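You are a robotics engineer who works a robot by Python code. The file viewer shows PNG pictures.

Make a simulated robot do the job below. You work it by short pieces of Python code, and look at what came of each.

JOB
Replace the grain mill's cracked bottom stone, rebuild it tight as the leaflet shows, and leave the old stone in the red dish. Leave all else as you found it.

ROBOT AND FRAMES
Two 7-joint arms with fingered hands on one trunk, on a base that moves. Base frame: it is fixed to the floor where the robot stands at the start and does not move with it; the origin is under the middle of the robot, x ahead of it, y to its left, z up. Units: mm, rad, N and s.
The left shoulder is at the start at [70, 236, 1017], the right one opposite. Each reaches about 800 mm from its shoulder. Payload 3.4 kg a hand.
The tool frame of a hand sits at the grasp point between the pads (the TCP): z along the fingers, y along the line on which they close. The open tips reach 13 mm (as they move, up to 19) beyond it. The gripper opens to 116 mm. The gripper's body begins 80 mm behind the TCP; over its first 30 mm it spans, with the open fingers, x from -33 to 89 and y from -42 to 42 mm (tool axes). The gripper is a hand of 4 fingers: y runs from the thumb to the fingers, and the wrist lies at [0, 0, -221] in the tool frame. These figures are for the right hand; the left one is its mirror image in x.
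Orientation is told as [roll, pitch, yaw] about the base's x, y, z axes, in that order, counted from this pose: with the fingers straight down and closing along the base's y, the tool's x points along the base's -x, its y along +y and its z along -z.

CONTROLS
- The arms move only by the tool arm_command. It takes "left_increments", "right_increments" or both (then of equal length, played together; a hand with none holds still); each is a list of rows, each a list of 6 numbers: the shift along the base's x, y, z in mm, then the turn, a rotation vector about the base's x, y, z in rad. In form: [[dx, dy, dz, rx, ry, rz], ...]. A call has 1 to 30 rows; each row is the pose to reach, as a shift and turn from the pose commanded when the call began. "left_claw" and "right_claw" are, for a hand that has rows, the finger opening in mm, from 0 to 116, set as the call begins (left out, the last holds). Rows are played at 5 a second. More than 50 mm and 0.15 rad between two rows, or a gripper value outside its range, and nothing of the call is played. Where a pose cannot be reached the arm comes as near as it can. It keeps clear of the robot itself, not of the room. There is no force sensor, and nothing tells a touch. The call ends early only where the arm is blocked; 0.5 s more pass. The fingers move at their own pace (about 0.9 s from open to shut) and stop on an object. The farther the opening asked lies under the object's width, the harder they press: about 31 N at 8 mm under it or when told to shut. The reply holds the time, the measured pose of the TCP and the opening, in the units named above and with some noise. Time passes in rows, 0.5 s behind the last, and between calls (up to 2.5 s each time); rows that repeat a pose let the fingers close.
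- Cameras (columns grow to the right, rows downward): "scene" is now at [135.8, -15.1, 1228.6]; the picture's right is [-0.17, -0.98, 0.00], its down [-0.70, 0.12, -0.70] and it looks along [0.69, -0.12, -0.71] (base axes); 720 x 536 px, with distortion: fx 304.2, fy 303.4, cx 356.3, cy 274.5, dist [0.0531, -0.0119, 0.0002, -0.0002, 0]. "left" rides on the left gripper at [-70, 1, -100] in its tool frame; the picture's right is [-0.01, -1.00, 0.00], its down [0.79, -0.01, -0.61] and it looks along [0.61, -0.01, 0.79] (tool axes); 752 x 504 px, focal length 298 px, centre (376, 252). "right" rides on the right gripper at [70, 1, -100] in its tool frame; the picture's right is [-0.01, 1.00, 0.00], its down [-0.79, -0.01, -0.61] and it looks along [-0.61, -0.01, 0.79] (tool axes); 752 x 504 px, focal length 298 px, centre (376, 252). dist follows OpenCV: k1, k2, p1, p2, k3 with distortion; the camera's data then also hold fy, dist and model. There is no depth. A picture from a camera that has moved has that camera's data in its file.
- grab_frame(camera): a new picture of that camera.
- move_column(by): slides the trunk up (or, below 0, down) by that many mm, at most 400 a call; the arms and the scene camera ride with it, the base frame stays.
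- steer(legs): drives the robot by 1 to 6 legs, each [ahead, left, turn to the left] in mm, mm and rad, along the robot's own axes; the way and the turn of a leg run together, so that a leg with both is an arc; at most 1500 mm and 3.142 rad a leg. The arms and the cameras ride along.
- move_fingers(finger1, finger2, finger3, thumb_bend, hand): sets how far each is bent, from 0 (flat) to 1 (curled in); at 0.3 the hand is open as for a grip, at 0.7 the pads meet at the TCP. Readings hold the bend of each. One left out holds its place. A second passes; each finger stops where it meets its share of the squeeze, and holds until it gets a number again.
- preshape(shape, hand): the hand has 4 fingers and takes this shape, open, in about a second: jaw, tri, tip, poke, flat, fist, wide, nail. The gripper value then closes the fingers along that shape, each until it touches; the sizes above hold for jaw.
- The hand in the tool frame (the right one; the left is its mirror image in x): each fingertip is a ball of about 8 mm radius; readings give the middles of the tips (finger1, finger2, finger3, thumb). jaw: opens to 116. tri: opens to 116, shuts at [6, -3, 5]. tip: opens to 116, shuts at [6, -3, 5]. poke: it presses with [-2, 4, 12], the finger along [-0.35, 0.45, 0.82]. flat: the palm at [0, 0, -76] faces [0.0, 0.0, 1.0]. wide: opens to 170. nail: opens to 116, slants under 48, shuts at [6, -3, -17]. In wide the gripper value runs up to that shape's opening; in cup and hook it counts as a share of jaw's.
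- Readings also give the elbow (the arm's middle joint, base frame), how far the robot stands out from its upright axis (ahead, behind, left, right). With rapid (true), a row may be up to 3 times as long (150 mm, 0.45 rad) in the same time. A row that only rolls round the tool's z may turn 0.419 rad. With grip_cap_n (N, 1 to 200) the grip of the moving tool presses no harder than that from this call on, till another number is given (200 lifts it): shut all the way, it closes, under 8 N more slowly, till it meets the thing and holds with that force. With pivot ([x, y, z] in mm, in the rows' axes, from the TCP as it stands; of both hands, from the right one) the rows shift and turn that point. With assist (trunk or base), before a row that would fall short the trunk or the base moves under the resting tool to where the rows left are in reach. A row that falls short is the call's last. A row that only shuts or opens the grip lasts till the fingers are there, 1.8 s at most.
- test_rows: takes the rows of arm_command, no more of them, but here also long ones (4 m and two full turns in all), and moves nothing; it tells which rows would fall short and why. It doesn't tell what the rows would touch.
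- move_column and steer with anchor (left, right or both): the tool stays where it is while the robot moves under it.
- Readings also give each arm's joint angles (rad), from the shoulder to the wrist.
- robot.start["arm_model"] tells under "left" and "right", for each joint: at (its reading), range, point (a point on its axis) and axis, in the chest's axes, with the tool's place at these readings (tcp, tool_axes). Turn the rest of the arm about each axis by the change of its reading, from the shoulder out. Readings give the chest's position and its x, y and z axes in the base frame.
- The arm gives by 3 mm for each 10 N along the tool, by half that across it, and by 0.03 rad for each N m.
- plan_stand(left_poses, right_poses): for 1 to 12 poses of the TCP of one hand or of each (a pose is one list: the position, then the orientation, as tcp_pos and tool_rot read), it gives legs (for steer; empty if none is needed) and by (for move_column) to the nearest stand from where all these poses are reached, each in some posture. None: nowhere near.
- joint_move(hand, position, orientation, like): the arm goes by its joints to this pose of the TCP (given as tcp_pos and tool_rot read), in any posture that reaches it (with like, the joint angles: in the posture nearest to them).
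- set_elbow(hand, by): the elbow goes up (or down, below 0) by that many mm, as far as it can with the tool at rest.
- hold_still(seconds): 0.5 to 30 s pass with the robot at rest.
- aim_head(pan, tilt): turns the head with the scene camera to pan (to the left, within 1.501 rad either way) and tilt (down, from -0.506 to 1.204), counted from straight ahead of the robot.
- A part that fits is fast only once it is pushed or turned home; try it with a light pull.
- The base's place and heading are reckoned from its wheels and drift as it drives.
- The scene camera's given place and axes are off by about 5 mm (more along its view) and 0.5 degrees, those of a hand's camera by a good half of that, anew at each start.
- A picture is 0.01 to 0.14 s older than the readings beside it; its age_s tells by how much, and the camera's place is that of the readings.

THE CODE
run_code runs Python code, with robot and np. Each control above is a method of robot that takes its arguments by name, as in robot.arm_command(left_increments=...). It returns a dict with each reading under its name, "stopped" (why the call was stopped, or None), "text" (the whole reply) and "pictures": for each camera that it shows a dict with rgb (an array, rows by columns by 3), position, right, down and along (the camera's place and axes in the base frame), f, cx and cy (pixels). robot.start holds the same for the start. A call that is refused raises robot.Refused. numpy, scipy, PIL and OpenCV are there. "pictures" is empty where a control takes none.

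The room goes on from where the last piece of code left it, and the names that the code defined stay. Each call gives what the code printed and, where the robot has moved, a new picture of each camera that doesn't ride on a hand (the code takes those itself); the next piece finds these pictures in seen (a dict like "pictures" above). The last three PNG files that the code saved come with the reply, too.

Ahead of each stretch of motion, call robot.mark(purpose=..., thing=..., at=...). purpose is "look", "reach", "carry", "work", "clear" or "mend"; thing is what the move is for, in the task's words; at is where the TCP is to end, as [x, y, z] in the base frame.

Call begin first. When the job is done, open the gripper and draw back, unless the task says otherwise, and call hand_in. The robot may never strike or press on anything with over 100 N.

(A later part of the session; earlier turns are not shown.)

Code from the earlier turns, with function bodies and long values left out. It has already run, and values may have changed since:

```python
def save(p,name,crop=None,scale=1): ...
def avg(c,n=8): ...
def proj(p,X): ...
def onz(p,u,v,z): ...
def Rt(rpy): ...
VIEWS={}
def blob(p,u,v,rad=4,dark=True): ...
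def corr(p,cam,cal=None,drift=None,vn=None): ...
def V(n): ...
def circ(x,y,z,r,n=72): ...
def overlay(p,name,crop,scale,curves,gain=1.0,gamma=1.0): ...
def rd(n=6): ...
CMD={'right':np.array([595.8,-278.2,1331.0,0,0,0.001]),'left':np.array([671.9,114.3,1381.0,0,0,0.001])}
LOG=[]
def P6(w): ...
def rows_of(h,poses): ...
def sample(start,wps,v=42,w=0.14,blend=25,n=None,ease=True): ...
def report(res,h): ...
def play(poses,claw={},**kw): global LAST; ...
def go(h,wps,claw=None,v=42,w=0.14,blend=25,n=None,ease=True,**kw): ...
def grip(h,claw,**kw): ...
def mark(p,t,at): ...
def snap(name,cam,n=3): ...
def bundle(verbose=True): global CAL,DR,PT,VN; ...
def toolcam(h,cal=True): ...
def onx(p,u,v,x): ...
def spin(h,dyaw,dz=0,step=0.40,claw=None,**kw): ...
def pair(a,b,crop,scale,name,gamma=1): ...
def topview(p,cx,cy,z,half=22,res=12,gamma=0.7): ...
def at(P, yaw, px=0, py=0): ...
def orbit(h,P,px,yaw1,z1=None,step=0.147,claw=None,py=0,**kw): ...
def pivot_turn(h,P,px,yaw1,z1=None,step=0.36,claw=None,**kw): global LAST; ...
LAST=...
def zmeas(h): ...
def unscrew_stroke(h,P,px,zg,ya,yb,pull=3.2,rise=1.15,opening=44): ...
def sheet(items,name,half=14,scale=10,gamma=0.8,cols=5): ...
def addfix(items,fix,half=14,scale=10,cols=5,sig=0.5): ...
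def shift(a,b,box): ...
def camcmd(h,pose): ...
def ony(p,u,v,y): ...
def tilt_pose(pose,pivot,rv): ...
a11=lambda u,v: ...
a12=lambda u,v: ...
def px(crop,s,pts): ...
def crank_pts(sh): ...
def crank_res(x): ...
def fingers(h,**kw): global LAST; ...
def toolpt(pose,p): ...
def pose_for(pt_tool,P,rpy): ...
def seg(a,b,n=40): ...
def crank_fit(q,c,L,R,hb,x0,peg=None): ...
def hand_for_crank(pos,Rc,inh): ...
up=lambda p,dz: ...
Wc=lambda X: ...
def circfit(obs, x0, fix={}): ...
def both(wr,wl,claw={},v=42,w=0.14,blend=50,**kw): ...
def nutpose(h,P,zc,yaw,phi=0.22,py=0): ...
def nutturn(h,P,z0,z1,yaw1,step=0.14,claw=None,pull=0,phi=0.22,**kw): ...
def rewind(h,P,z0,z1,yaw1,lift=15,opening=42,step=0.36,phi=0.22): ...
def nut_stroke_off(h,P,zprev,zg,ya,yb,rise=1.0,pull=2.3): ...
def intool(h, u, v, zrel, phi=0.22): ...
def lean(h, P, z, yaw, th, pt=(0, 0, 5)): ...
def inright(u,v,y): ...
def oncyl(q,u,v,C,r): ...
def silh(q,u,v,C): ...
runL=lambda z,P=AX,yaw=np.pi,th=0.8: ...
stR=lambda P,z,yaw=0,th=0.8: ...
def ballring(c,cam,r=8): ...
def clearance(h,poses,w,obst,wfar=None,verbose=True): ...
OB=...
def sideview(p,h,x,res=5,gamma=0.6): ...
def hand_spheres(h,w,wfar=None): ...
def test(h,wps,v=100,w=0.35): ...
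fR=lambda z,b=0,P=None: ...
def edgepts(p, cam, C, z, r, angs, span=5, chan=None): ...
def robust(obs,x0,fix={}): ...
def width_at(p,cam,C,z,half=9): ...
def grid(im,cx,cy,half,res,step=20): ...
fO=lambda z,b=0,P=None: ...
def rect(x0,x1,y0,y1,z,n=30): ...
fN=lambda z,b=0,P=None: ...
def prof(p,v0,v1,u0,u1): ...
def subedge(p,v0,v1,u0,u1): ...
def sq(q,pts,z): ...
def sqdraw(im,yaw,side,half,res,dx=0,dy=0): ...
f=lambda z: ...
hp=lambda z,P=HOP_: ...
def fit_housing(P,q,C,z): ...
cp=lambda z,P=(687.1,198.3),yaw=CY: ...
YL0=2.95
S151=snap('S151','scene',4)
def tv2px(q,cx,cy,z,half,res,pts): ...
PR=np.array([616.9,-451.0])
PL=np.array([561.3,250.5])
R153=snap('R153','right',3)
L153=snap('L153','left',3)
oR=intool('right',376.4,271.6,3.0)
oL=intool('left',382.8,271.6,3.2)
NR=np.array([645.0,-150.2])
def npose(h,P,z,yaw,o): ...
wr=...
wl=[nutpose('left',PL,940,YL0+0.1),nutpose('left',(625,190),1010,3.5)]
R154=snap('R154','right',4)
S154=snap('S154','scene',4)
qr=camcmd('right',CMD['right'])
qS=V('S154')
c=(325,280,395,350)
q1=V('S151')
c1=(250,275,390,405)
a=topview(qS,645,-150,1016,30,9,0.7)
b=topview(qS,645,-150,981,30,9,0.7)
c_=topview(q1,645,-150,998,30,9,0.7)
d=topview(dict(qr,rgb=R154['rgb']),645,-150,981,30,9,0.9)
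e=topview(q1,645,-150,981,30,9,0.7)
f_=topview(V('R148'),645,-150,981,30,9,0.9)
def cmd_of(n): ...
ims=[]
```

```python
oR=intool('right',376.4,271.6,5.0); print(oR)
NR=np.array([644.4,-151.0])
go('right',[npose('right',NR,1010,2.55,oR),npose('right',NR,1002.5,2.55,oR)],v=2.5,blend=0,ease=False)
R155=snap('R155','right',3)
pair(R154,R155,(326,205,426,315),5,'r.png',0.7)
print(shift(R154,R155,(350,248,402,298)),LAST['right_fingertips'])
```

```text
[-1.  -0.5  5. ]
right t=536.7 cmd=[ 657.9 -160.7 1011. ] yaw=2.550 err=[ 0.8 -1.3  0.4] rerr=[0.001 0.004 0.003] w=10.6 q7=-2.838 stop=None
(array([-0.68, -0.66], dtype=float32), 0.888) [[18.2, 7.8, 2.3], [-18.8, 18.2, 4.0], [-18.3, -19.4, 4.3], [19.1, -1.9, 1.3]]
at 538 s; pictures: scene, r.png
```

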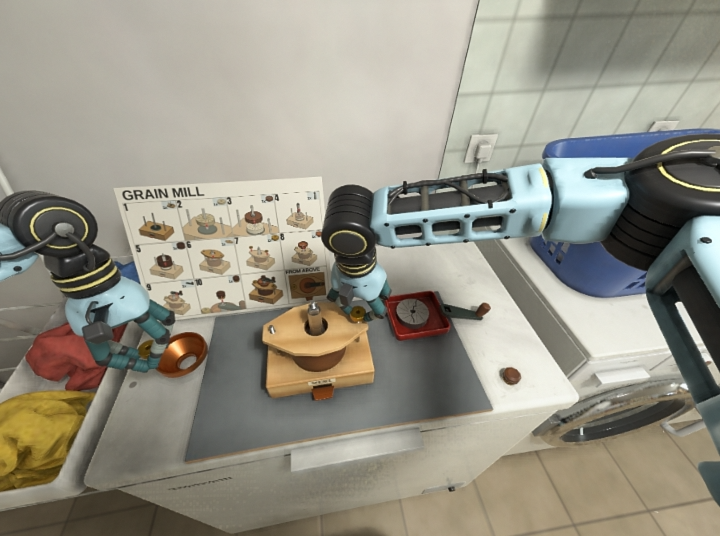

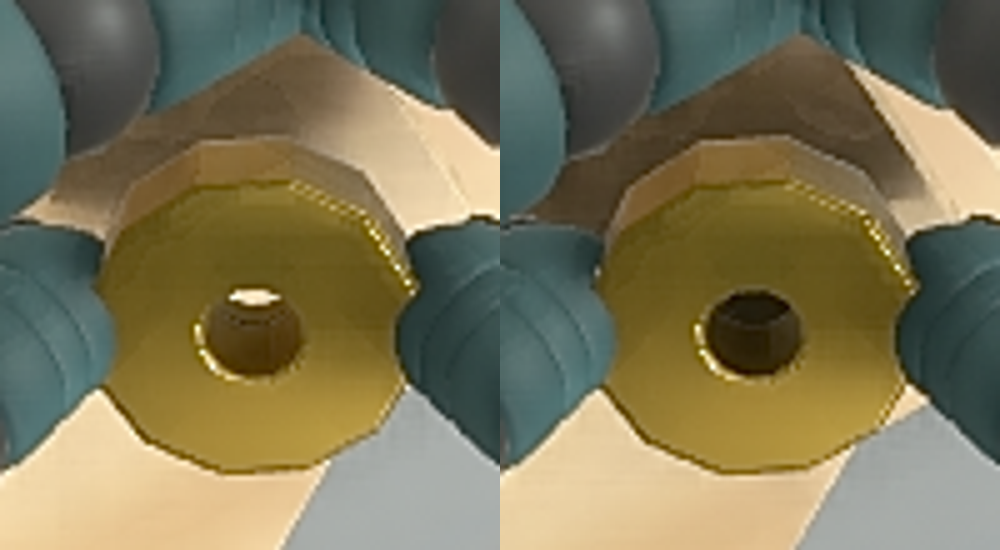

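```python
NR=np.array([644.5,-150.7])
go('right',[npose('right',NR,992.5,2.55,oR)],v=2.5,ease=False)
R156=snap('R156','right',3); S156=snap('S156','scene',3)
pair(R155,R156,(326,205,426,315),5,'r.png',0.7)
print(shift(R155,R156,(350,248,402,298)),LAST['right_fingertips'])
save(S156,'s.png',(325,280,395,350),10)
```

```text
right t=540.9 cmd=[ 658.  -160.4 1001. ] yaw=2.550 err=[-0.7 -0.6  1.7] rerr=[0.003 0.003 0.003] w=10.6 q7=-2.833 stop=None
(array([0.69, 0.79], dtype=float32), 0.851) [[18.2, 7.8, 2.3], [-18.8, 18.2, 4.0], [-18.3, -19.4, 4.3], [19.1, -1.9, 1.3]]
at 543 s; pictures: scene, r.png, s.png
```

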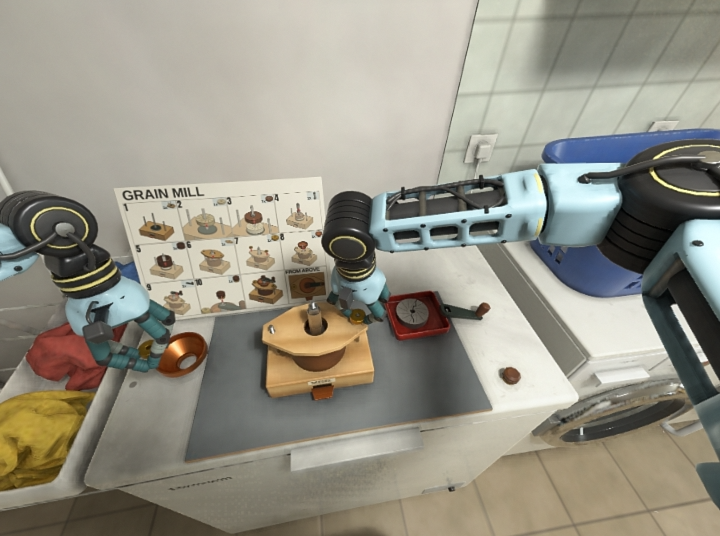

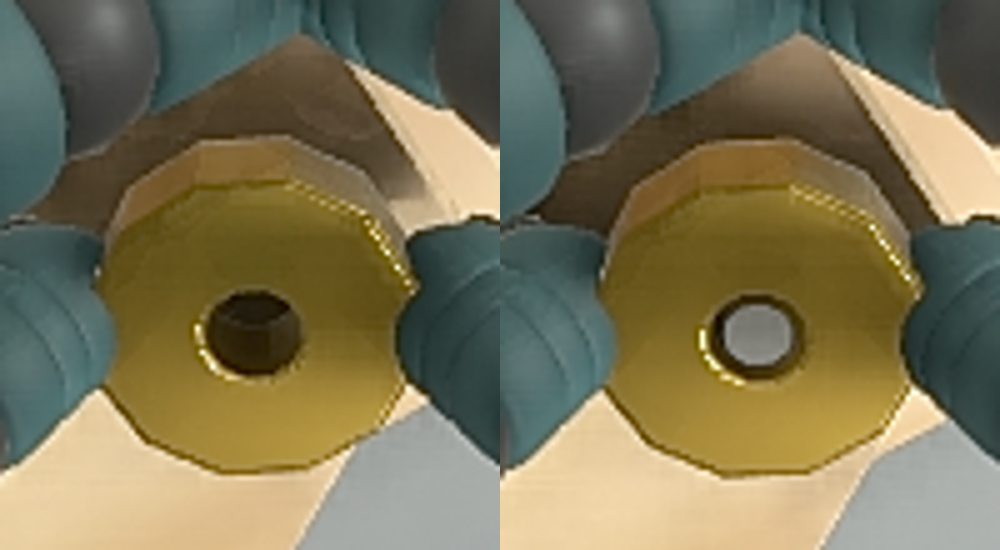

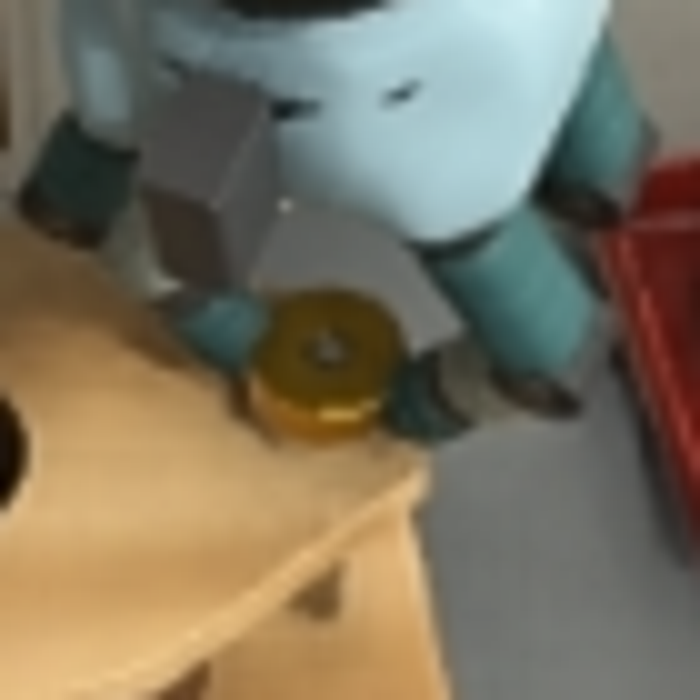

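```python
def stroke(h,P,z0,z1,yaw1,o=(0,0),step=0.147,**kw):
    y0=CMD[h][5]; n=int(np.ceil(abs(yaw1-y0)/step-1e-6))
    return play({h:[npose(h,P,z0+(z1-z0)*i/n,y0+(yaw1-y0)*i/n,o) for i in range(1,n+1)]},**kw)
NR=np.array([644.6,-150.5])
mark('work','right brass nut',nutpose('right',NR,991,-3.3))
stroke('right',NR,992.3,991.2,-3.3,oR)
R157=snap('R157','right',3)
pair(R156,R157,(326,205,426,315),5,'r.png',0.8)
print(LAST['right_fingertips'])
```

```text
right t=549.4 cmd=[ 649.4 -134.7 1000. ] yaw=-1.838 err=[-0.7 -0.3  1.8] rerr=[0.    0.004 0.   ] w=10.7 q7=1.337 stop=None
right t=552.0 cmd=[ 660.9 -153.6  999.7] yaw=-3.300 err=[ 0.3 -1.1  1.8] rerr=[ 0.001 -0.002  0.004] w=10.7 q7=3.014 stop=None
[[18.2, 7.8, 2.3], [-18.8, 18.2, 4.0], [-18.3, -19.4, 4.3], [19.1, -1.9, 1.3]]
at 553 s; pictures: scene, r.png
```

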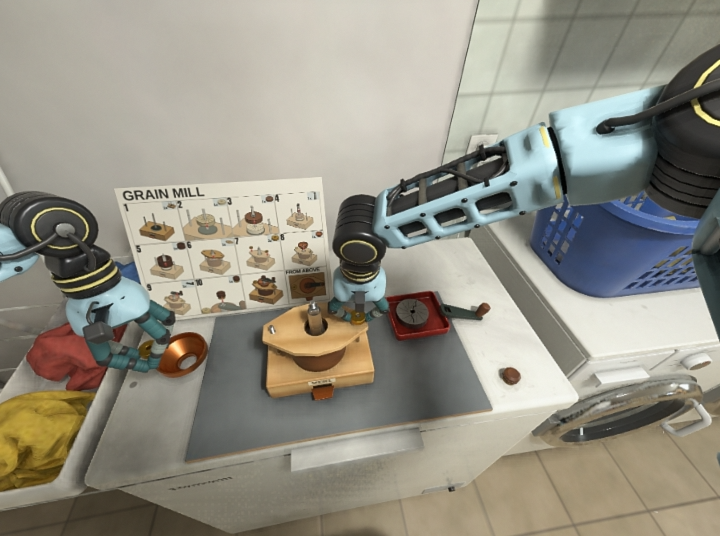

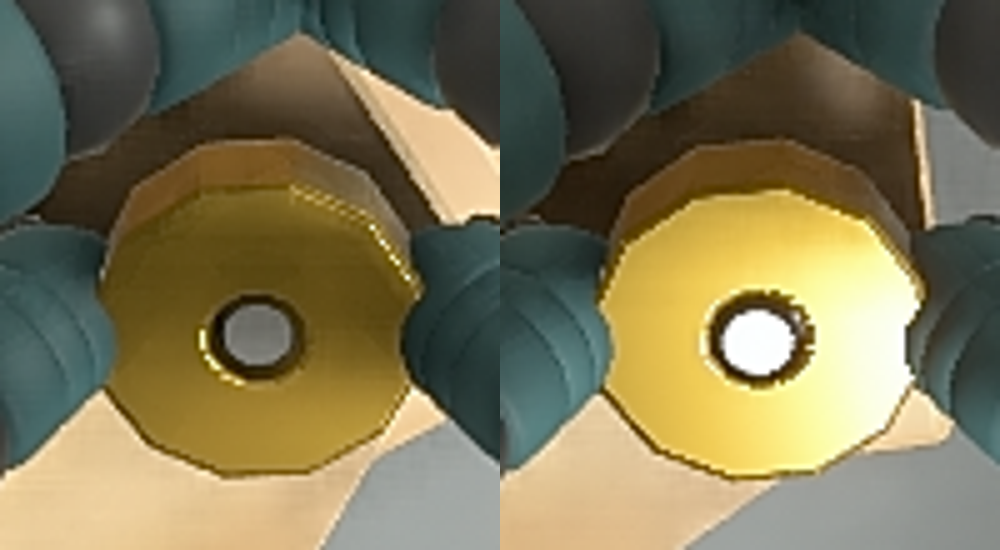

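```python
def regrip(h,P,z,yaw,n=8):
    rewind(h,P,toolpt(CMD[h],[-19 if h=='right' else 19,0,4.5])[2],z,yaw,opening=44)
    a=avg(h,3)
    play({h:[CMD[h].copy()]*n},{h:0}); print(LAST[h+'_fingertips'])
    b=avg(h,3)
    return a,b
NR=np.array([644.7,-150.4])
Ra,Rb=regrip('right',NR,991.2,2.55)
t=np.array(LAST['right_fingertips'])
if t[0,1]-t[3,1]<14 and 32<t[1,1]-t[2,1]<40:
    stroke('right',NR,991.2,990.2,-3.3)
R158=snap('R158','right',3)
ims=[np.clip(255*(P['rgb']/255)**0.8,0,255).astype(np.uint8)[215:315,331:421] for P in (Ra,Rb,R158)]
save(np.hstack(ims),'r.png',None,4.2)
print(LAST['right_fingertips'])
```

```text
right t=555.9 cmd=[ 662.  -153.2  999.7] yaw=-3.300 err=[-0.6 -0.5  0.7] rerr=[-0.001 -0.002  0.002] w=43.7 q7=3.016 stop=None
right t=560.2 cmd=[ 659.3 -160.2  999.7] yaw=2.550 err=[-1.  -0.7 -0.5] rerr=[-0.005  0.003  0.001] w=44.4 q7=-2.829 stop=None
right t=567.8 cmd=[ 659.3 -160.2  999.7] yaw=2.550 err=[ 1.8 -1.5 -0.3] rerr=[-0.006  0.003 -0.004] w=8.8 q7=-2.827 stop=None
[[18.9, 4.2, 4.1], [-19.7, 19.9, 4.0], [-19.2, -18.6, 3.2], [19.0, -4.0, 2.0]]
right t=575.3 cmd=[ 649.3 -133.5  999. ] yaw=-1.838 err=[1.2 1.8 0.1] rerr=[0.001 0.004 0.003] w=8.2 q7=1.349 stop=None
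right t=577.9 cmd=[ 662.  -153.2  998.7] yaw=-3.300 err=[ 2.1 -1.8 -0.4] rerr=[ 0.005 -0.002  0.004] w=8.2 q7=3.014 stop=None
[[18.9, 4.2, 4.1], [-18.7, 18.8, 3.9], [-19.1, -16.8, 3.7], [19.0, -4.0, 2.0]]
at 579 s; pictures: scene, r.png
```

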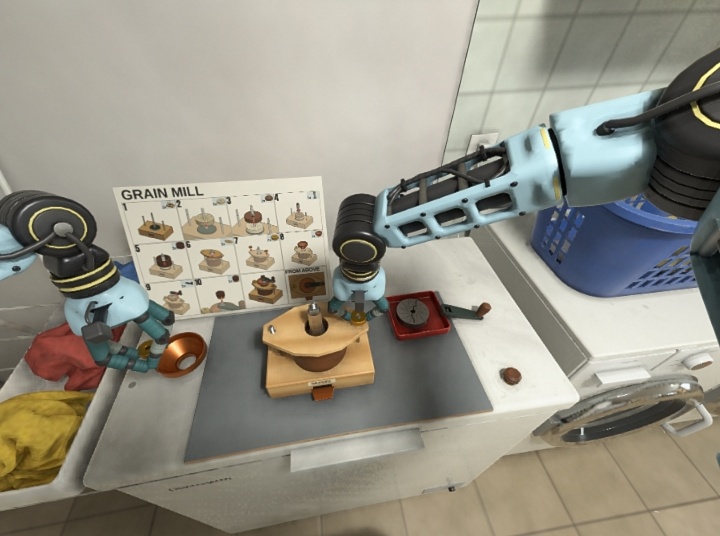

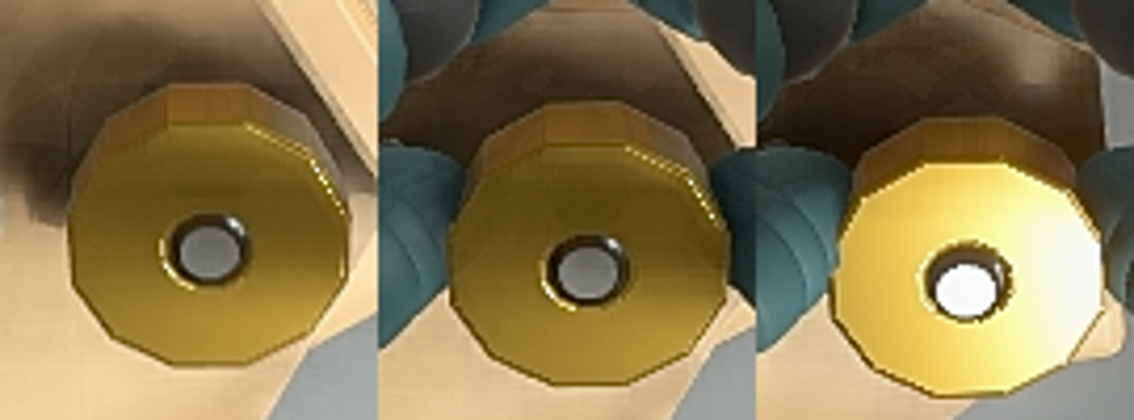

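```python
def rewind2(h,P,z1,yaw1,o,lift=15,opening=44,step=0.36):
    c0=CMD[h].copy(); y0=c0[5]; s_=1 if h=='right' else -1
    P0=toolpt(c0,[-19*s_,0,4.5]); z0=P0[2]
    play({h:[c0]*2},{h:opening})
    n=int(np.ceil(abs(yaw1-y0)/step))+1
    wt=np.ones(n); wt[0]=wt[-1]=0.5; s=np.cumsum(wt)/wt.sum()
    ps=[npose(h,P,z0+(z1-z0)*si+lift*min(1,si*5,(1-si)*5),y0+(yaw1-y0)*si,o) for si in s]
    return play({h:ps},rapid=True)
def regrip(h,P,z,yaw,o,n=5):
    rewind2(h,P,z,yaw,o)
    a=avg(h,2)
    play({h:[CMD[h].copy()]*n},{h:0}); print(LAST[h+'_fingertips'])
    b=avg(h,2)
    return a,b
def squeezed(h):
    t=np.array(LAST[h+'_fingertips']); return t[0,1]-t[3,1]<14 and 32<t[1,1]-t[2,1]<40.5
def show(Ps,h='right',name='r.png'):
    u=331 if h=='right' else 340
    save(np.hstack([np.clip(255*(P['rgb']/255)**0.8,0,255).astype(np.uint8)[215:315,u:u+90] for P in Ps]),name,None,12.6/len(Ps))
o2=(-1.2,0)
Ra,Rb=regrip('right',NR,990.7,2.55,o2)
if squeezed('right'): stroke('right',NR,990.7,989.8,-3.3,o2)
R159=snap('R159','right',3)
show((Ra,Rb,R159)); print(LAST['right_fingertips'])
```

```text
right t=582.4 cmd=[ 662.  -153.2  998.7] yaw=-3.300 err=[-0.   1.4  2. ] rerr=[ 0.003  0.001 -0.002] w=45.2 q7=3.016 stop=None
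right t=586.8 cmd=[ 658.3 -159.5  999.2] yaw=2.550 err=[0.  0.4 0.2] rerr=[0.002 0.001 0.   ] w=44.4 q7=-2.826 stop=None
right t=593.5 cmd=[ 658.3 -159.5  999.2] yaw=2.550 err=[0.1 0.4 0.1] rerr=[ 0.     0.002 -0.   ] w=10.1 q7=-2.826 stop=None
[[19.1, 6.9, 1.7], [-18.7, 21.3, 3.4], [-18.6, -17.1, 3.6], [18.8, -3.1, 1.9]]
right t=600.8 cmd=[ 649.  -134.6  998.6] yaw=-1.838 err=[-2.2  0.   0. ] rerr=[-0.002  0.01  -0.006] w=9.7 q7=1.365 stop=None
right t=603.7 cmd=[ 660.9 -153.   998.3] yaw=-3.300 err=[-1.4  0.5  0.7] rerr=[0.001 0.006 0.002] w=9.8 q7=3.005 stop=None
[[19.1, 6.9, 1.7], [-19.3, 20.1, 4.2], [-19.1, -16.6, 3.9], [18.8, -3.1, 1.9]]
at 605 s; pictures: scene, r.png
```

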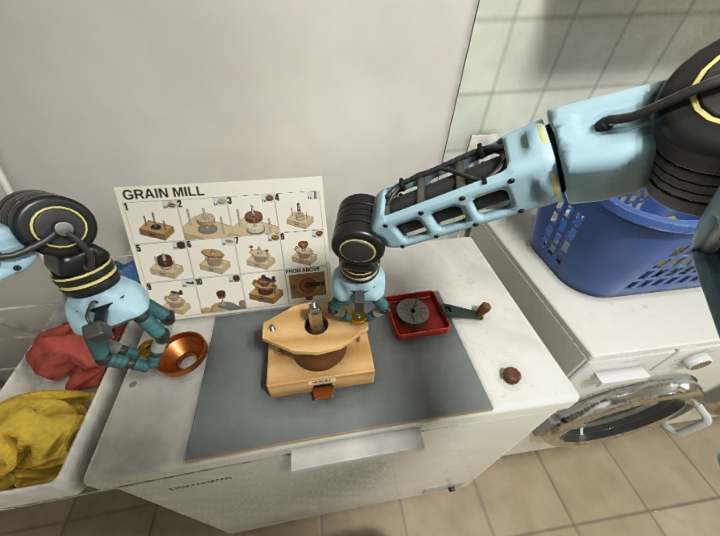

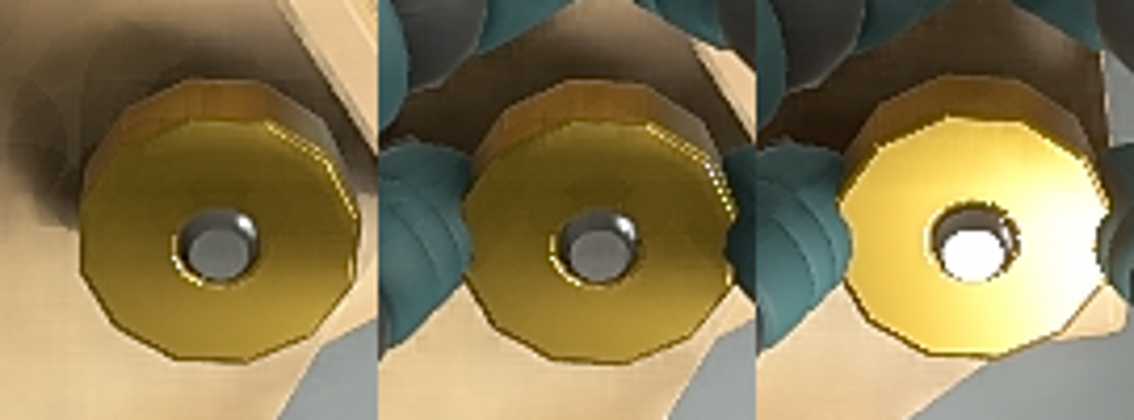

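```python
def nutfit(P,q,C,z,R0=14.6):
    # 12-gon on the top face: fit centre, turn and size from edge strength; returns x,y,yaw,R
    from scipy.ndimage import map_coordinates,gaussian_filter
    im=np.stack([gaussian_filter(P['rgb'][:,:,k].astype(float),0.6) for k in range(3)],2)
    def pts(x,dr):
        out=[]
        for k in range(12):
            a=x[2]+k*np.pi/6; b=a+np.pi/6
            for t in (0.2,0.4,0.6,0.8):
                out.append([x[0]+(x[3]+dr)*((1-t)*np.cos(a)+t*np.cos(b)),x[1]+(x[3]+dr)*((1-t)*np.sin(a)+t*np.sin(b)),z])
        return proj(q,out)
    def score(x):
        a=pts(x,0.35); b=pts(x,-0.35)
        d=np.stack([map_coordinates(im[:,:,k],[a[:,1],a[:,0]],order=1)-map_coordinates(im[:,:,k],[b[:,1],b[:,0]],order=1) for k in range(3)],1)
        return -np.sqrt(np.linalg.norm(d,axis=1)).mean()
    from scipy.optimize import minimize
    best=None
    for a in np.arange(0,np.pi/6,np.pi/24):
        for dx,dy in ((0,0),(1,0),(-1,0),(0,1),(0,-1)):
            x0=np.array([C[0]+dx,C[1]+dy,a,R0])
            s=minimize(score,x0,method='Nelder-Mead',options=dict(initial_simplex=np.vstack([x0,x0+np.diag([.5,.5,.08,.2])]),xatol=0.01,fatol=1e-3))
            if best is None or s.fun<best.fun: best=s
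    x=best.x.copy(); x[2]%=np.pi/6; return x.round(3),round(best.fun,2)
def disc(P,uv,r=9,thr=245):
    u,v=int(uv[0]),int(uv[1]); a=P['rgb'][v-r:v+r+3,u-r:u+r].min(2)
    m=np.clip((a-120)/(thr-120),0,1); vv,uu=np.mgrid[v-r:v+r+3,u-r:u+r]; return (m*uu).sum()/m.sum(),(m*vv).sum()/m.sum()
T=camcmd('right',nutpose('right',(0,0),0,0))
ims=[]
for n in ('R45','R46','R157','R158','R159'):
    P=VIEWS[n][0]
    C=onz(T,*disc(P,(380,273),11),7)[:2]
    x,s=nutfit(P,T,C-[1,0],5); d=onz(T,*disc(P,proj(T,[x[0],x[1],5])[0]),5)
    print(n,x,s,'disc ahead of nut centre',(d[:2]-x[:2]).round(2))
    ims.append(topview(dict(T,rgb=P['rgb']),x[0],x[1],5,8,14,0.9))
save(np.hstack(ims),'r.png')
```

```text
R45 [-0.213  0.934  0.22  14.136] -11.29 disc ahead of nut centre [1.71 0.07]
R46 [ 0.103  0.748  0.242 14.171] -10.28 disc ahead of nut centre [1.6  0.15]
R157 [-0.651 -0.055  0.362 14.341] -10.59 disc ahead of nut centre [ 0.45 -0.05]
R158 [ 4.122  1.451  0.342 14.502] -11.4 disc ahead of nut centre [ 0.98 -0.05]
R159 [-0.76   2.067  0.174 14.216] -10.68 disc ahead of nut centre [1.66 0.13]
at 605 s; pictures: r.png
```

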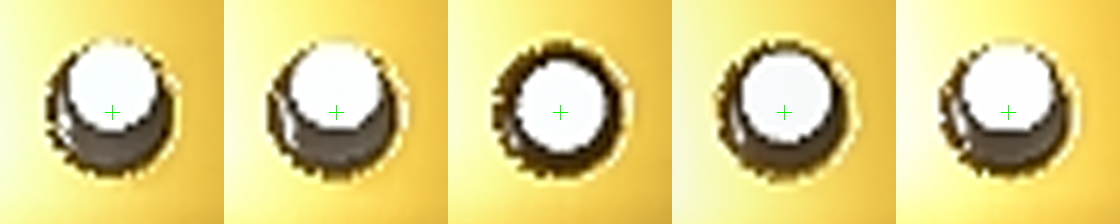

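```python
def nutyaw(h,P,zrel=5,C=(0,0)):
    T=camcmd(h,nutpose(h,(0,0),0,0)); x,s=nutfit(P,T,C,zrel); return x,s
def tighten(h,P,z,o,steps=6,C=(-0.5,0.8)):
    prev=nutyaw(h,avg(h,2),5,C)[0]; print('start',prev); stuck=0; pics=[]
    for i in range(steps):
        stroke(h,P,z,z,CMD[h][5]-0.29,o)
        p=avg(h,2); x,s=nutyaw(h,p,5,prev[:2]); pics.append(p)
        d=(x[2]-prev[2]+0.1)%(np.pi/6)-0.1; print('   in-hand',x,s,'slip',round(d,3)); prev=x
        stuck=stuck+1 if d>0.2 else 0
        if stuck>=2: break
    return pics,stuck
Ra,Rb=regrip('right',NR,990.3,-1.2,o2)
if squeezed('right'):
    pics,stuck=tighten('right',NR,990.3,o2)
    show([Rb]+pics[-3:]); print(stuck,LAST['right_fingertips'])
```

```text
right t=608.2 cmd=[ 660.9 -153.   998.3] yaw=-3.300 err=[0.6 0.5 1.7] rerr=[ 0.001  0.004 -0.   ] w=46.0 q7=3.005 stop=None
right t=610.4 cmd=[ 638.8 -135.2  998.8] yaw=-1.200 err=[-2.1 -1.3  0.7] rerr=[ 0.003 -0.004 -0.   ] w=44.8 q7=0.625 stop=None
right t=617.1 cmd=[ 638.8 -135.2  998.8] yaw=-1.200 err=[-1.3 -0.7 -0.4] rerr=[ 0.003  0.003 -0.004] w=11.5 q7=0.625 stop=None
[[19.4, 8.3, 1.6], [-19.3, 18.2, 2.9], [-19.0, -19.0, 4.0], [19.7, -0.5, 0.7]]
start [-0.64   0.508  0.086 14.744]
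right t=621.0 cmd=[ 643.4 -134.1  998.8] yaw=-1.490 err=[-1.3 -0.2 -0.2] rerr=[-0.005  0.001 -0.003] w=11.4 q7=0.944 stop=None
   in-hand [-0.825 -0.067  0.04  15.011] -6.46 slip -0.046
right t=623.9 cmd=[ 648.1 -134.4  998.8] yaw=-1.780 err=[ 0.2 -0.4  0.2] rerr=[0.002 0.001 0.004] w=11.4 q7=1.272 stop=None
   in-hand [-1.074 -0.043  0.041 15.037] -6.4 slip 0.001
right t=626.4 cmd=[ 652.5 -136.   998.8] yaw=-2.070 err=[-3.1 -1.2  0.7] rerr=[ 0.004  0.005 -0.002] w=11.4 q7=1.62 stop=None
   in-hand [-0.96  -0.088  0.07  14.354] -9.97 slip 0.029
right t=629.3 cmd=[ 656.3 -138.9  998.8] yaw=-2.360 err=[-1.7 -0.5 -0. ] rerr=[ 0.005  0.005 -0.004] w=11.4 q7=1.97 stop=None
   in-hand [-1.043  0.077  0.064 14.342] -11.52 slip -0.006
right t=631.8 cmd=[ 659.1 -142.7  998.8] yaw=-2.650 err=[-0.6 -0.4 -0.3] rerr=[ 0.     0.008 -0.   ] w=11.1 q7=2.307 stop=None
   in-hand [-1.071  0.329  0.043 14.245] -11.55 slip -0.021
right t=634.7 cmd=[ 660.7 -147.1  998.8] yaw=-2.940 err=[-0.4 -1.3  0.2] rerr=[-0.     0.002 -0.004] w=11.1 q7=2.646 stop=None
   in-hand [-1.107  0.763  0.044 14.286] -11.6 slip 0.001
0 [[19.4, 8.3, 1.6], [-19.3, 18.2, 2.9], [-19.1, -18.7, 4.2], [19.7, -0.5, 0.7]]
at 635 s; pictures: scene, r.png
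```

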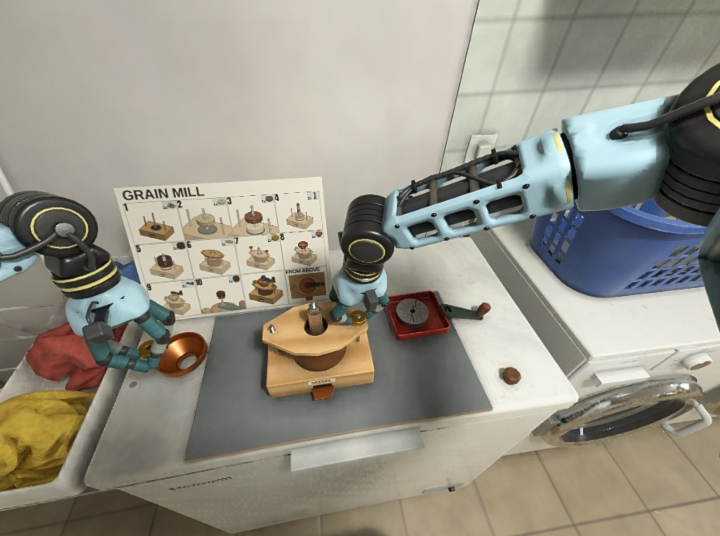

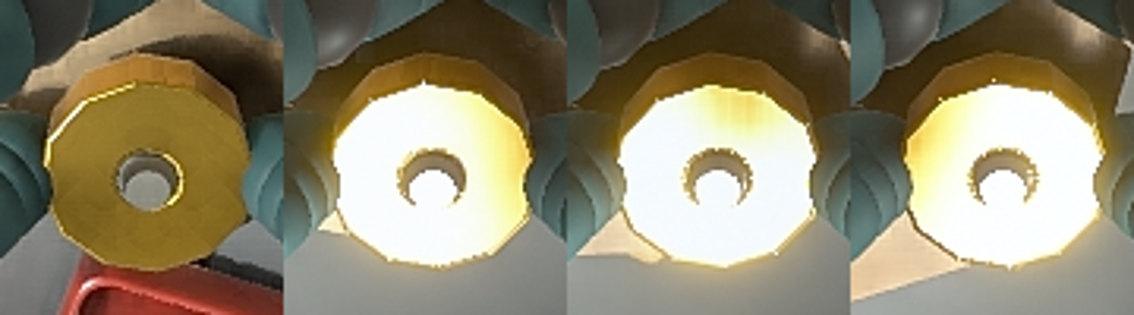

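```python
stroke('right',NR,990.3,990.3,-3.3,o2)
R160=snap('R160','right',3); S160=snap('S160','scene',3)
P=R160; x,s=nutfit(P,T,(-1,0.8),5); d=onz(T,*disc(P,proj(T,[x[0],x[1],5])[0]),5)
print(x,s,(d[:2]-x[:2]).round(2))
show([VIEWS['R46'][0],R159,R160])
print(shift(S151,S160,(262,340,300,398)),shift(S151,S160,(345,360,380,392)),shift(S151,S160,(495,360,530,392)))
```

```text
right t=638.4 cmd=[ 660.9 -153.   998.8] yaw=-3.300 err=[-0.7 -0.7  0.6] rerr=[ 0.002 -0.     0.   ] w=11.1 q7=3.016 stop=None
[-1.202  0.981  0.066 14.222] -10.6 [1.9  0.02]
(array([0.95, 1.02], dtype=float32), 0.996) (array([0.07, 1.52], dtype=float32), 0.978) (array([-1.56,  0.54], dtype=float32), 0.947)
at 640 s; pictures: scene, r.png
```

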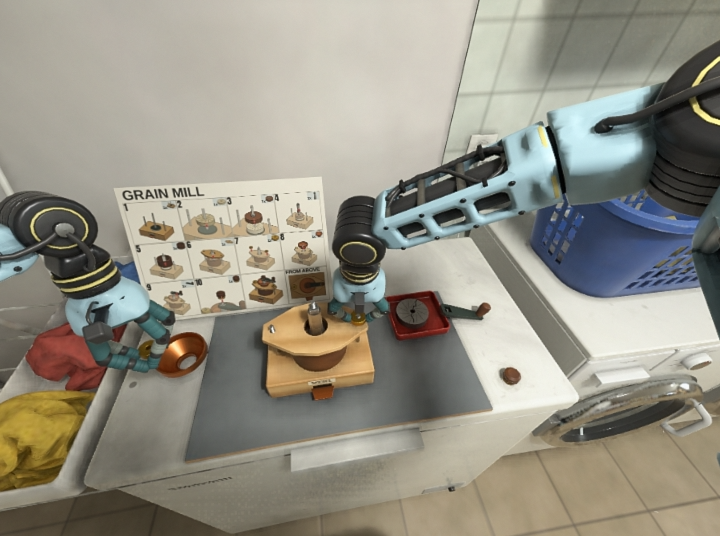

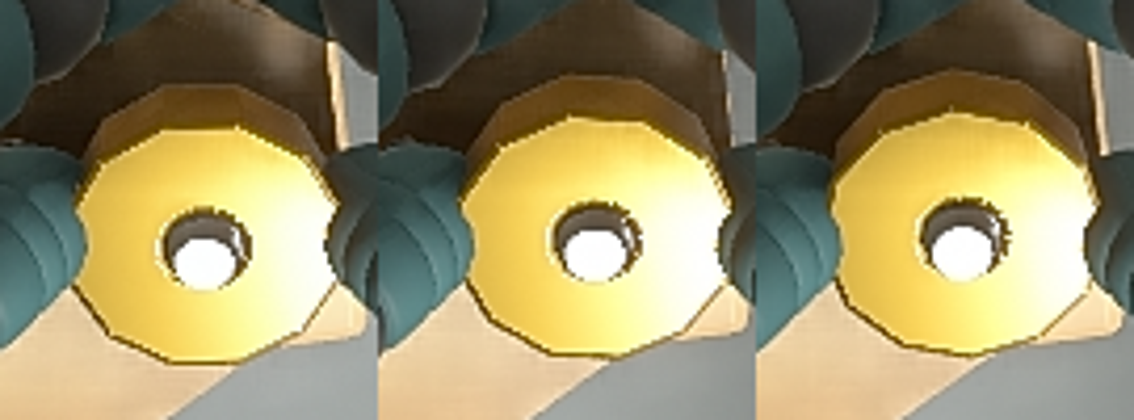

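```python
a=topview(V('S151'),647,5,981,35,8,0.8); b=topview(V('S156'),647,5,981,35,8,0.8); c_=topview(V('S160'),647,5,981,35,8,0.8)
save(np.hstack([a,b,c_]),'s.png',None,0.7)
A=lambda x:dict(rgb=x.astype(float))
print('cover end',shift(A(a),A(b),(60,40,260,200)),shift(A(a),A(c_),(60,40,260,200)))
print('cover end',shift(A(a),A(b),(60,360,300,500)),shift(A(a),A(c_),(60,360,300,500)))
print('stud',shift(A(a),A(b),(220,160,320,240)),shift(A(a),A(c_),(220,160,320,240)))
```

```text
cover end (array([-0.96, -0.83], dtype=float32), 0.977) (array([-0.79, -8.28], dtype=float32), 0.966)
cover end (array([-3.4 , -1.81], dtype=float32), 0.997) (array([ -4.87, -10.25], dtype=float32), 0.995)
stud (array([-0.24, -1.26], dtype=float32), 0.975) (array([ 2.41, -6.78], dtype=float32), 0.96)
at 640 s; pictures: s.png
```

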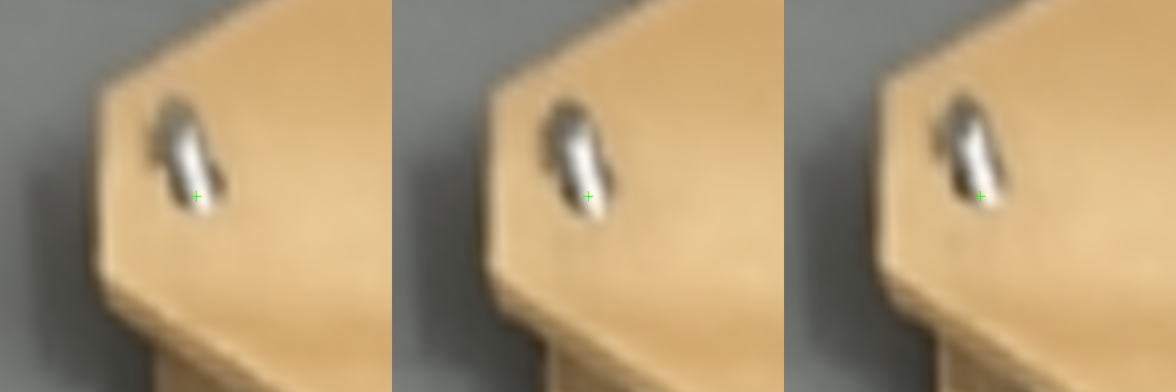

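```python
def tighten(h,P,z,o,steps=3,C=(-0.5,0.8),da=0.81,dz=0.12):
    prev=nutyaw(h,avg(h,2),5,C)[0]; print('start',prev); pics=[]
    for i in range(steps):
        stroke(h,P,z-dz*i,z-dz*(i+1),CMD[h][5]-da,o)
        p=avg(h,2); x,s=nutyaw(h,p,5,prev[:2]); pics.append(p)
        d=(x[2]-prev[2]+0.1)%(np.pi/6)-0.1; print('   in-hand',x,s,'slip',round(d,3)); prev=x
        if d>0.1: break
    return pics,d
Ra,Rb=regrip('right',NR,990.2,-0.85,o2)
if squeezed('right'):
    pics,d=tighten('right',NR,990.2,o2)
    show([Rb]+pics[-3:]); print(d,LAST['right_fingertips'])
S161=snap('S161','scene',3)
c_=topview(V('S161'),647,5,981,35,8,0.8)
print('cover end',shift(A(a),A(c_),(60,40,260,200)),shift(A(a),A(c_),(60,360,300,500)),'stud',shift(A(a),A(c_),(220,160,320,240)))
```

```text
right t=643.9 cmd=[ 660.9 -153.   998.8] yaw=-3.300 err=[-0.1 -1.5  1.7] rerr=[ 0.002 -0.    -0.002] w=44.1 q7=3.018 stop=None
right t=646.3 cmd=[ 633.9 -138.1  998.7] yaw=-0.850 err=[ 0.4 -0.2  1.3] rerr=[-0.001 -0.003  0.002] w=43.2 q7=0.26 stop=None
right t=653.0 cmd=[ 633.9 -138.1  998.7] yaw=-0.850 err=[ 0.6 -0.3  0.8] rerr=[-0.002 -0.001  0.   ] w=6.6 q7=0.262 stop=None
[[18.7, 5.9, 3.5], [-18.8, 16.7, 4.5], [-19.2, -20.0, 3.8], [18.4, -3.2, 2.9]]
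start [-2.119 -0.94   0.157 14.947]
right t=657.2 cmd=[ 646.2 -134.1  998.6] yaw=-1.660 err=[ 0.3 -0.8  0.6] rerr=[0.    0.003 0.002] w=6.6 q7=1.133 stop=None
   in-hand [-1.712 -0.705  0.195 14.796] -5.79 slip 0.038
right t=660.3 cmd=[ 657.5 -140.2  998.5] yaw=-2.470 err=[-1.1 -1.5  0.3] rerr=[-0.001  0.007  0.002] w=6.6 q7=2.1 stop=None
   in-hand [-2.014 -0.781  0.257 14.228] -11.13 slip 0.062
right t=663.4 cmd=[ 660.9 -152.7  998.4] yaw=-3.280 err=[-1.2 -1.3  1.6] rerr=[0.004 0.002 0.003] w=6.6 q7=2.993 stop=None
   in-hand [-2.272 -0.085  0.203 14.13 ] -10.18 slip -0.054
-0.05399999999999999 [[18.7, 5.9, 3.5], [-19.3, 18.3, 4.4], [-19.1, -19.4, 3.6], [18.4, -3.2, 2.9]]
cover end (array([ -6.51, -30.02], dtype=float32), 0.877) (array([-10.93, -36.  ], dtype=float32), 0.998) stud (array([  1.95, -10.3 ], dtype=float32), 0.906)
at 666 s; pictures: scene, r.png
```

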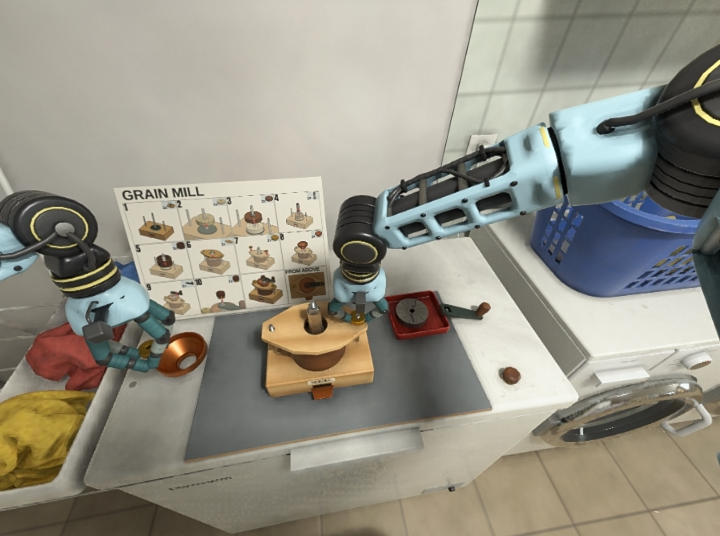

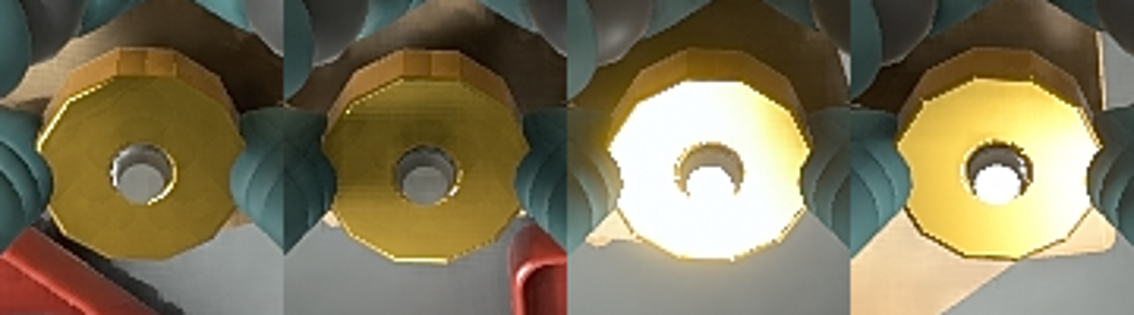

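```python
mark('mend','right brass nut',nutpose('right',NR,990.3,-0.55))
stroke('right',NR,989.9,990.4,-0.55,o2)
def coverend(name):
    snap(name,'scene',4); c_=topview(V(name),647,5,981,35,8,0.8)
    r=[shift(A(a),A(c_),bx) for bx in ((60,40,260,200),(60,360,300,500),(220,160,320,240))]
    print(name,r,'rise ~',round(-((r[0][0][1]+r[1][0][1])/2-r[2][0][1])/8/0.7,2)); return c_
c2=coverend('S162')
save(np.hstack([a,c_,c2]),'s.png',None,0.7)
```

```text
right t=670.6 cmd=[ 630.8 -141.8  998.9] yaw=-0.550 err=[-1.4 -0.9  0.9] rerr=[ 0.001 -0.005 -0.001] w=6.6 q7=-0.037 stop=None
S162 [(array([-3.17,  2.73], dtype=float32), 0.972), (array([-5.23,  4.41], dtype=float32), 0.995), (array([ 0.66, -5.69], dtype=float32), 0.978)] rise ~ -1.65
at 672 s; pictures: scene, s.png
```

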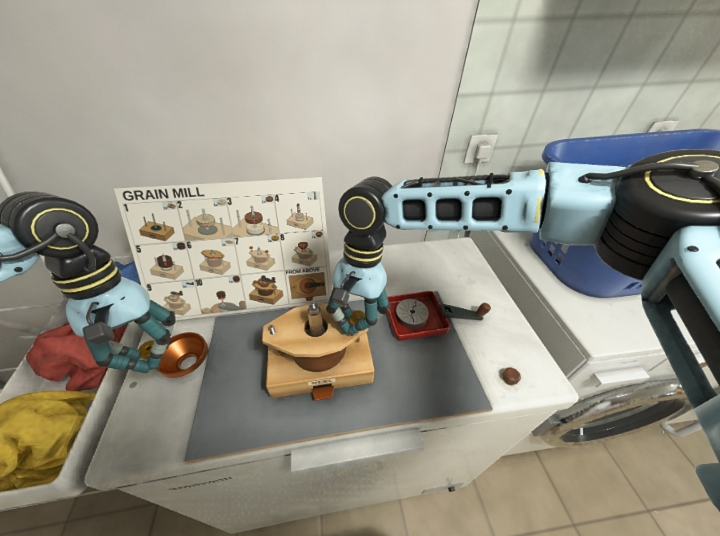

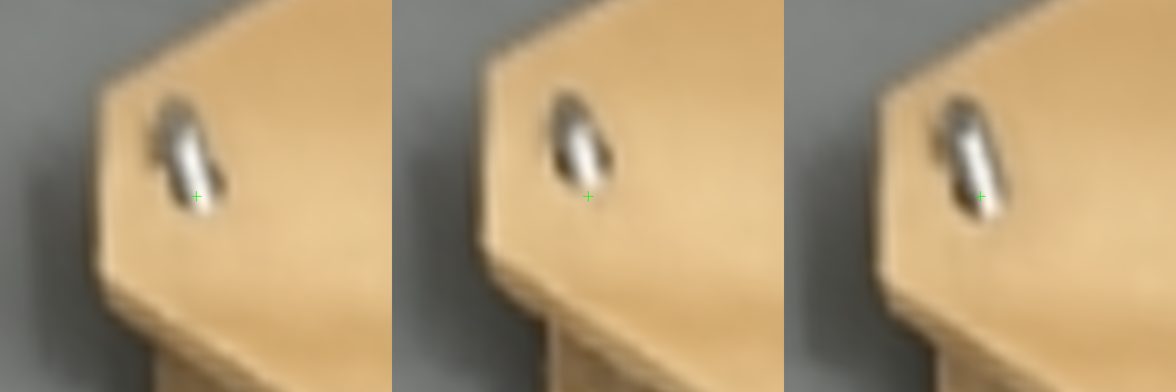

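```python
ims=[]
for n in ('L55','L56','L57','L58','L59','L60'):
    p=cmd_of(n); print(n,toolpt(p,[19,0,4.5]).round(1),p[5].round(2),(camcmd('left',p)['position']-V(n)['position']).round(1))
    ims.append(topview(dict(camcmd('left',p),rgb=VIEWS[n][0]['rgb']),647,5.2,998,18,10,0.8))
save(np.vstack([np.hstack(ims[:3]),np.hstack(ims[3:])]),'l.png')
L163=snap('L163','left',3)
for zr in (4,4.7,5.5): print(zr,nutyaw('left',L163,zr,(-1,2)))
print(nutyaw('left',L153,4.7,(-1,2)),nutyaw('right',R153,5,(-1,0)))
```

```text
L55 [647.2   5.7 991. ] -2.15 [-0.7 -0.1  1.6]
L56 [647.2   5.7 991. ] -2.15 [-0.4 -0.   2.1]
L57 [647.    5.2 992. ] 3.75 [-0.9 -0.9  0.5]
L58 [647.    5.2 992. ] 3.7 [ 0.5 -0.6  0.6]
L59 [647.    5.2 996.6] 2.3 [ 0.3 -0.1 -0.2]
L60 [ 647.     5.2 1018. ] 2.3 [-0.1 -0.8  0.2]
4 (array([-0.412,  1.871,  0.244, 14.792]), np.float64(-5.73))
4.7 (array([-0.031,  1.898,  0.243, 14.707]), np.float64(-5.74))
5.5 (array([ 0.402,  1.926,  0.242, 14.589]), np.float64(-5.75))
(array([ 0.312,  1.185,  0.374, 14.842]), np.float64(-4.67)) (array([-0.675, -0.582,  0.293, 14.569]), np.float64(-7.93))
at 674 s; pictures: l.png
```

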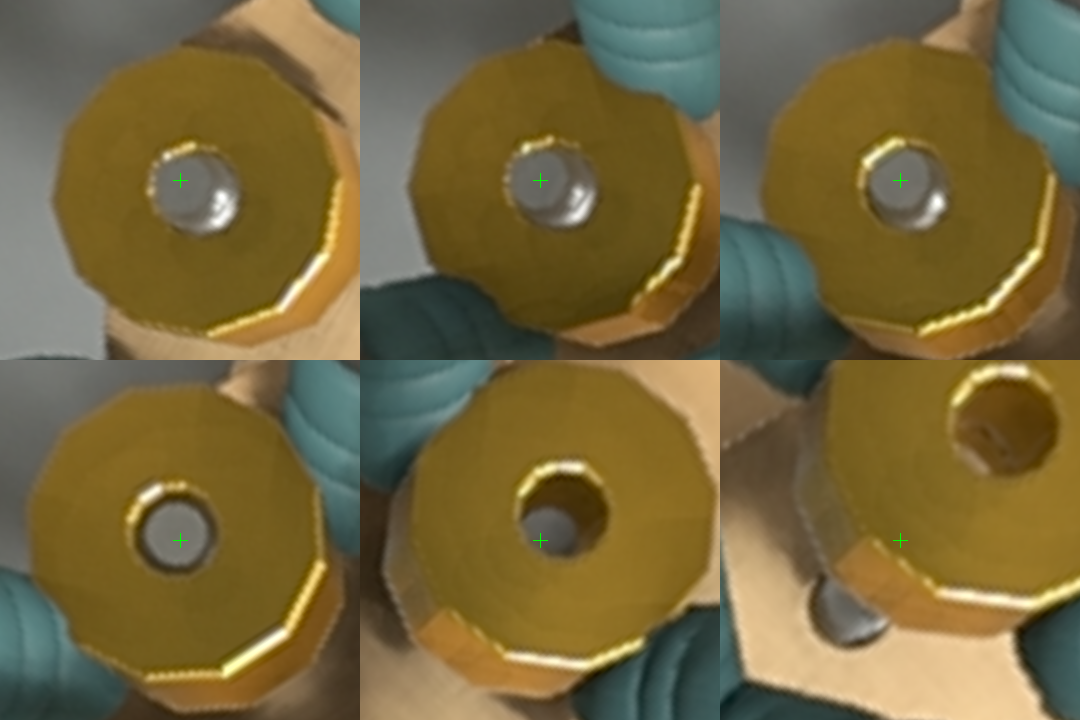

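```python
NL=np.array([647.2,5.5]); oL=np.array([0.0,1.9])
mark('clear','right brass nut',nutpose('right',(640,-245),1030,-0.55))
play({'right':[CMD['right'].copy()]*2},{'right':44})
wr=[nutpose('right',NR,1020,-0.55),nutpose('right',(640,-245),1030,-0.55)]
wl=[npose('left',(645,40),1028,3.7,oL),npose('left',NL,1026,3.7,oL),npose('left',NL,1011.5,3.7,oL)]
mark('carry','left brass nut',nutpose('left',NL,993,3.7))
both(wr,wl,blend=20,v=30)
L164=snap('L164','left',3); S164=snap('S164','scene',4)
print(nutyaw('left',L164,4.8,(0,2)))
qS=V('S164')
save(np.hstack([topview(qS,647,5,1016.3,30,9,0.7),topview(qS,647,5,981,30,9,0.7)]),'s.png')
ql=camcmd('left',CMD['left'])
overlay(dict(ql,rgb=L164['rgb']),'l.png',(335,205,435,315),7,[circ(*NL,998,3.8),circ(*NL,981,5),circ(*NL,1016.3,4.3)],gamma=0.7)
```

```text
right t=675.9 cmd=[ 630.8 -141.8  998.9] yaw=-0.550 err=[-1.3 -1.1  0.8] rerr=[-0.001 -0.004 -0.002] w=45.0 q7=-0.035 stop=None
right t=679.1 cmd=[ 625.  -235.8 1038.5] yaw=-0.550 err=[-0.3 -0.1  0.3] rerr=[-0.    -0.002 -0.002] w=43.4 q7=-0.159 stop=None
left t=679.1 cmd=[ 631.3   -2.2 1020. ] yaw=3.700 err=[ 1.   1.2 -0.2] rerr=[-0.001  0.004 -0.   ] w=7.3 q7=2.998 stop=None
(array([ 0.02 ,  2.082,  0.273, 14.619]), np.float64(-5.9))
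at 681 s; pictures: scene, s.png, l.png
```

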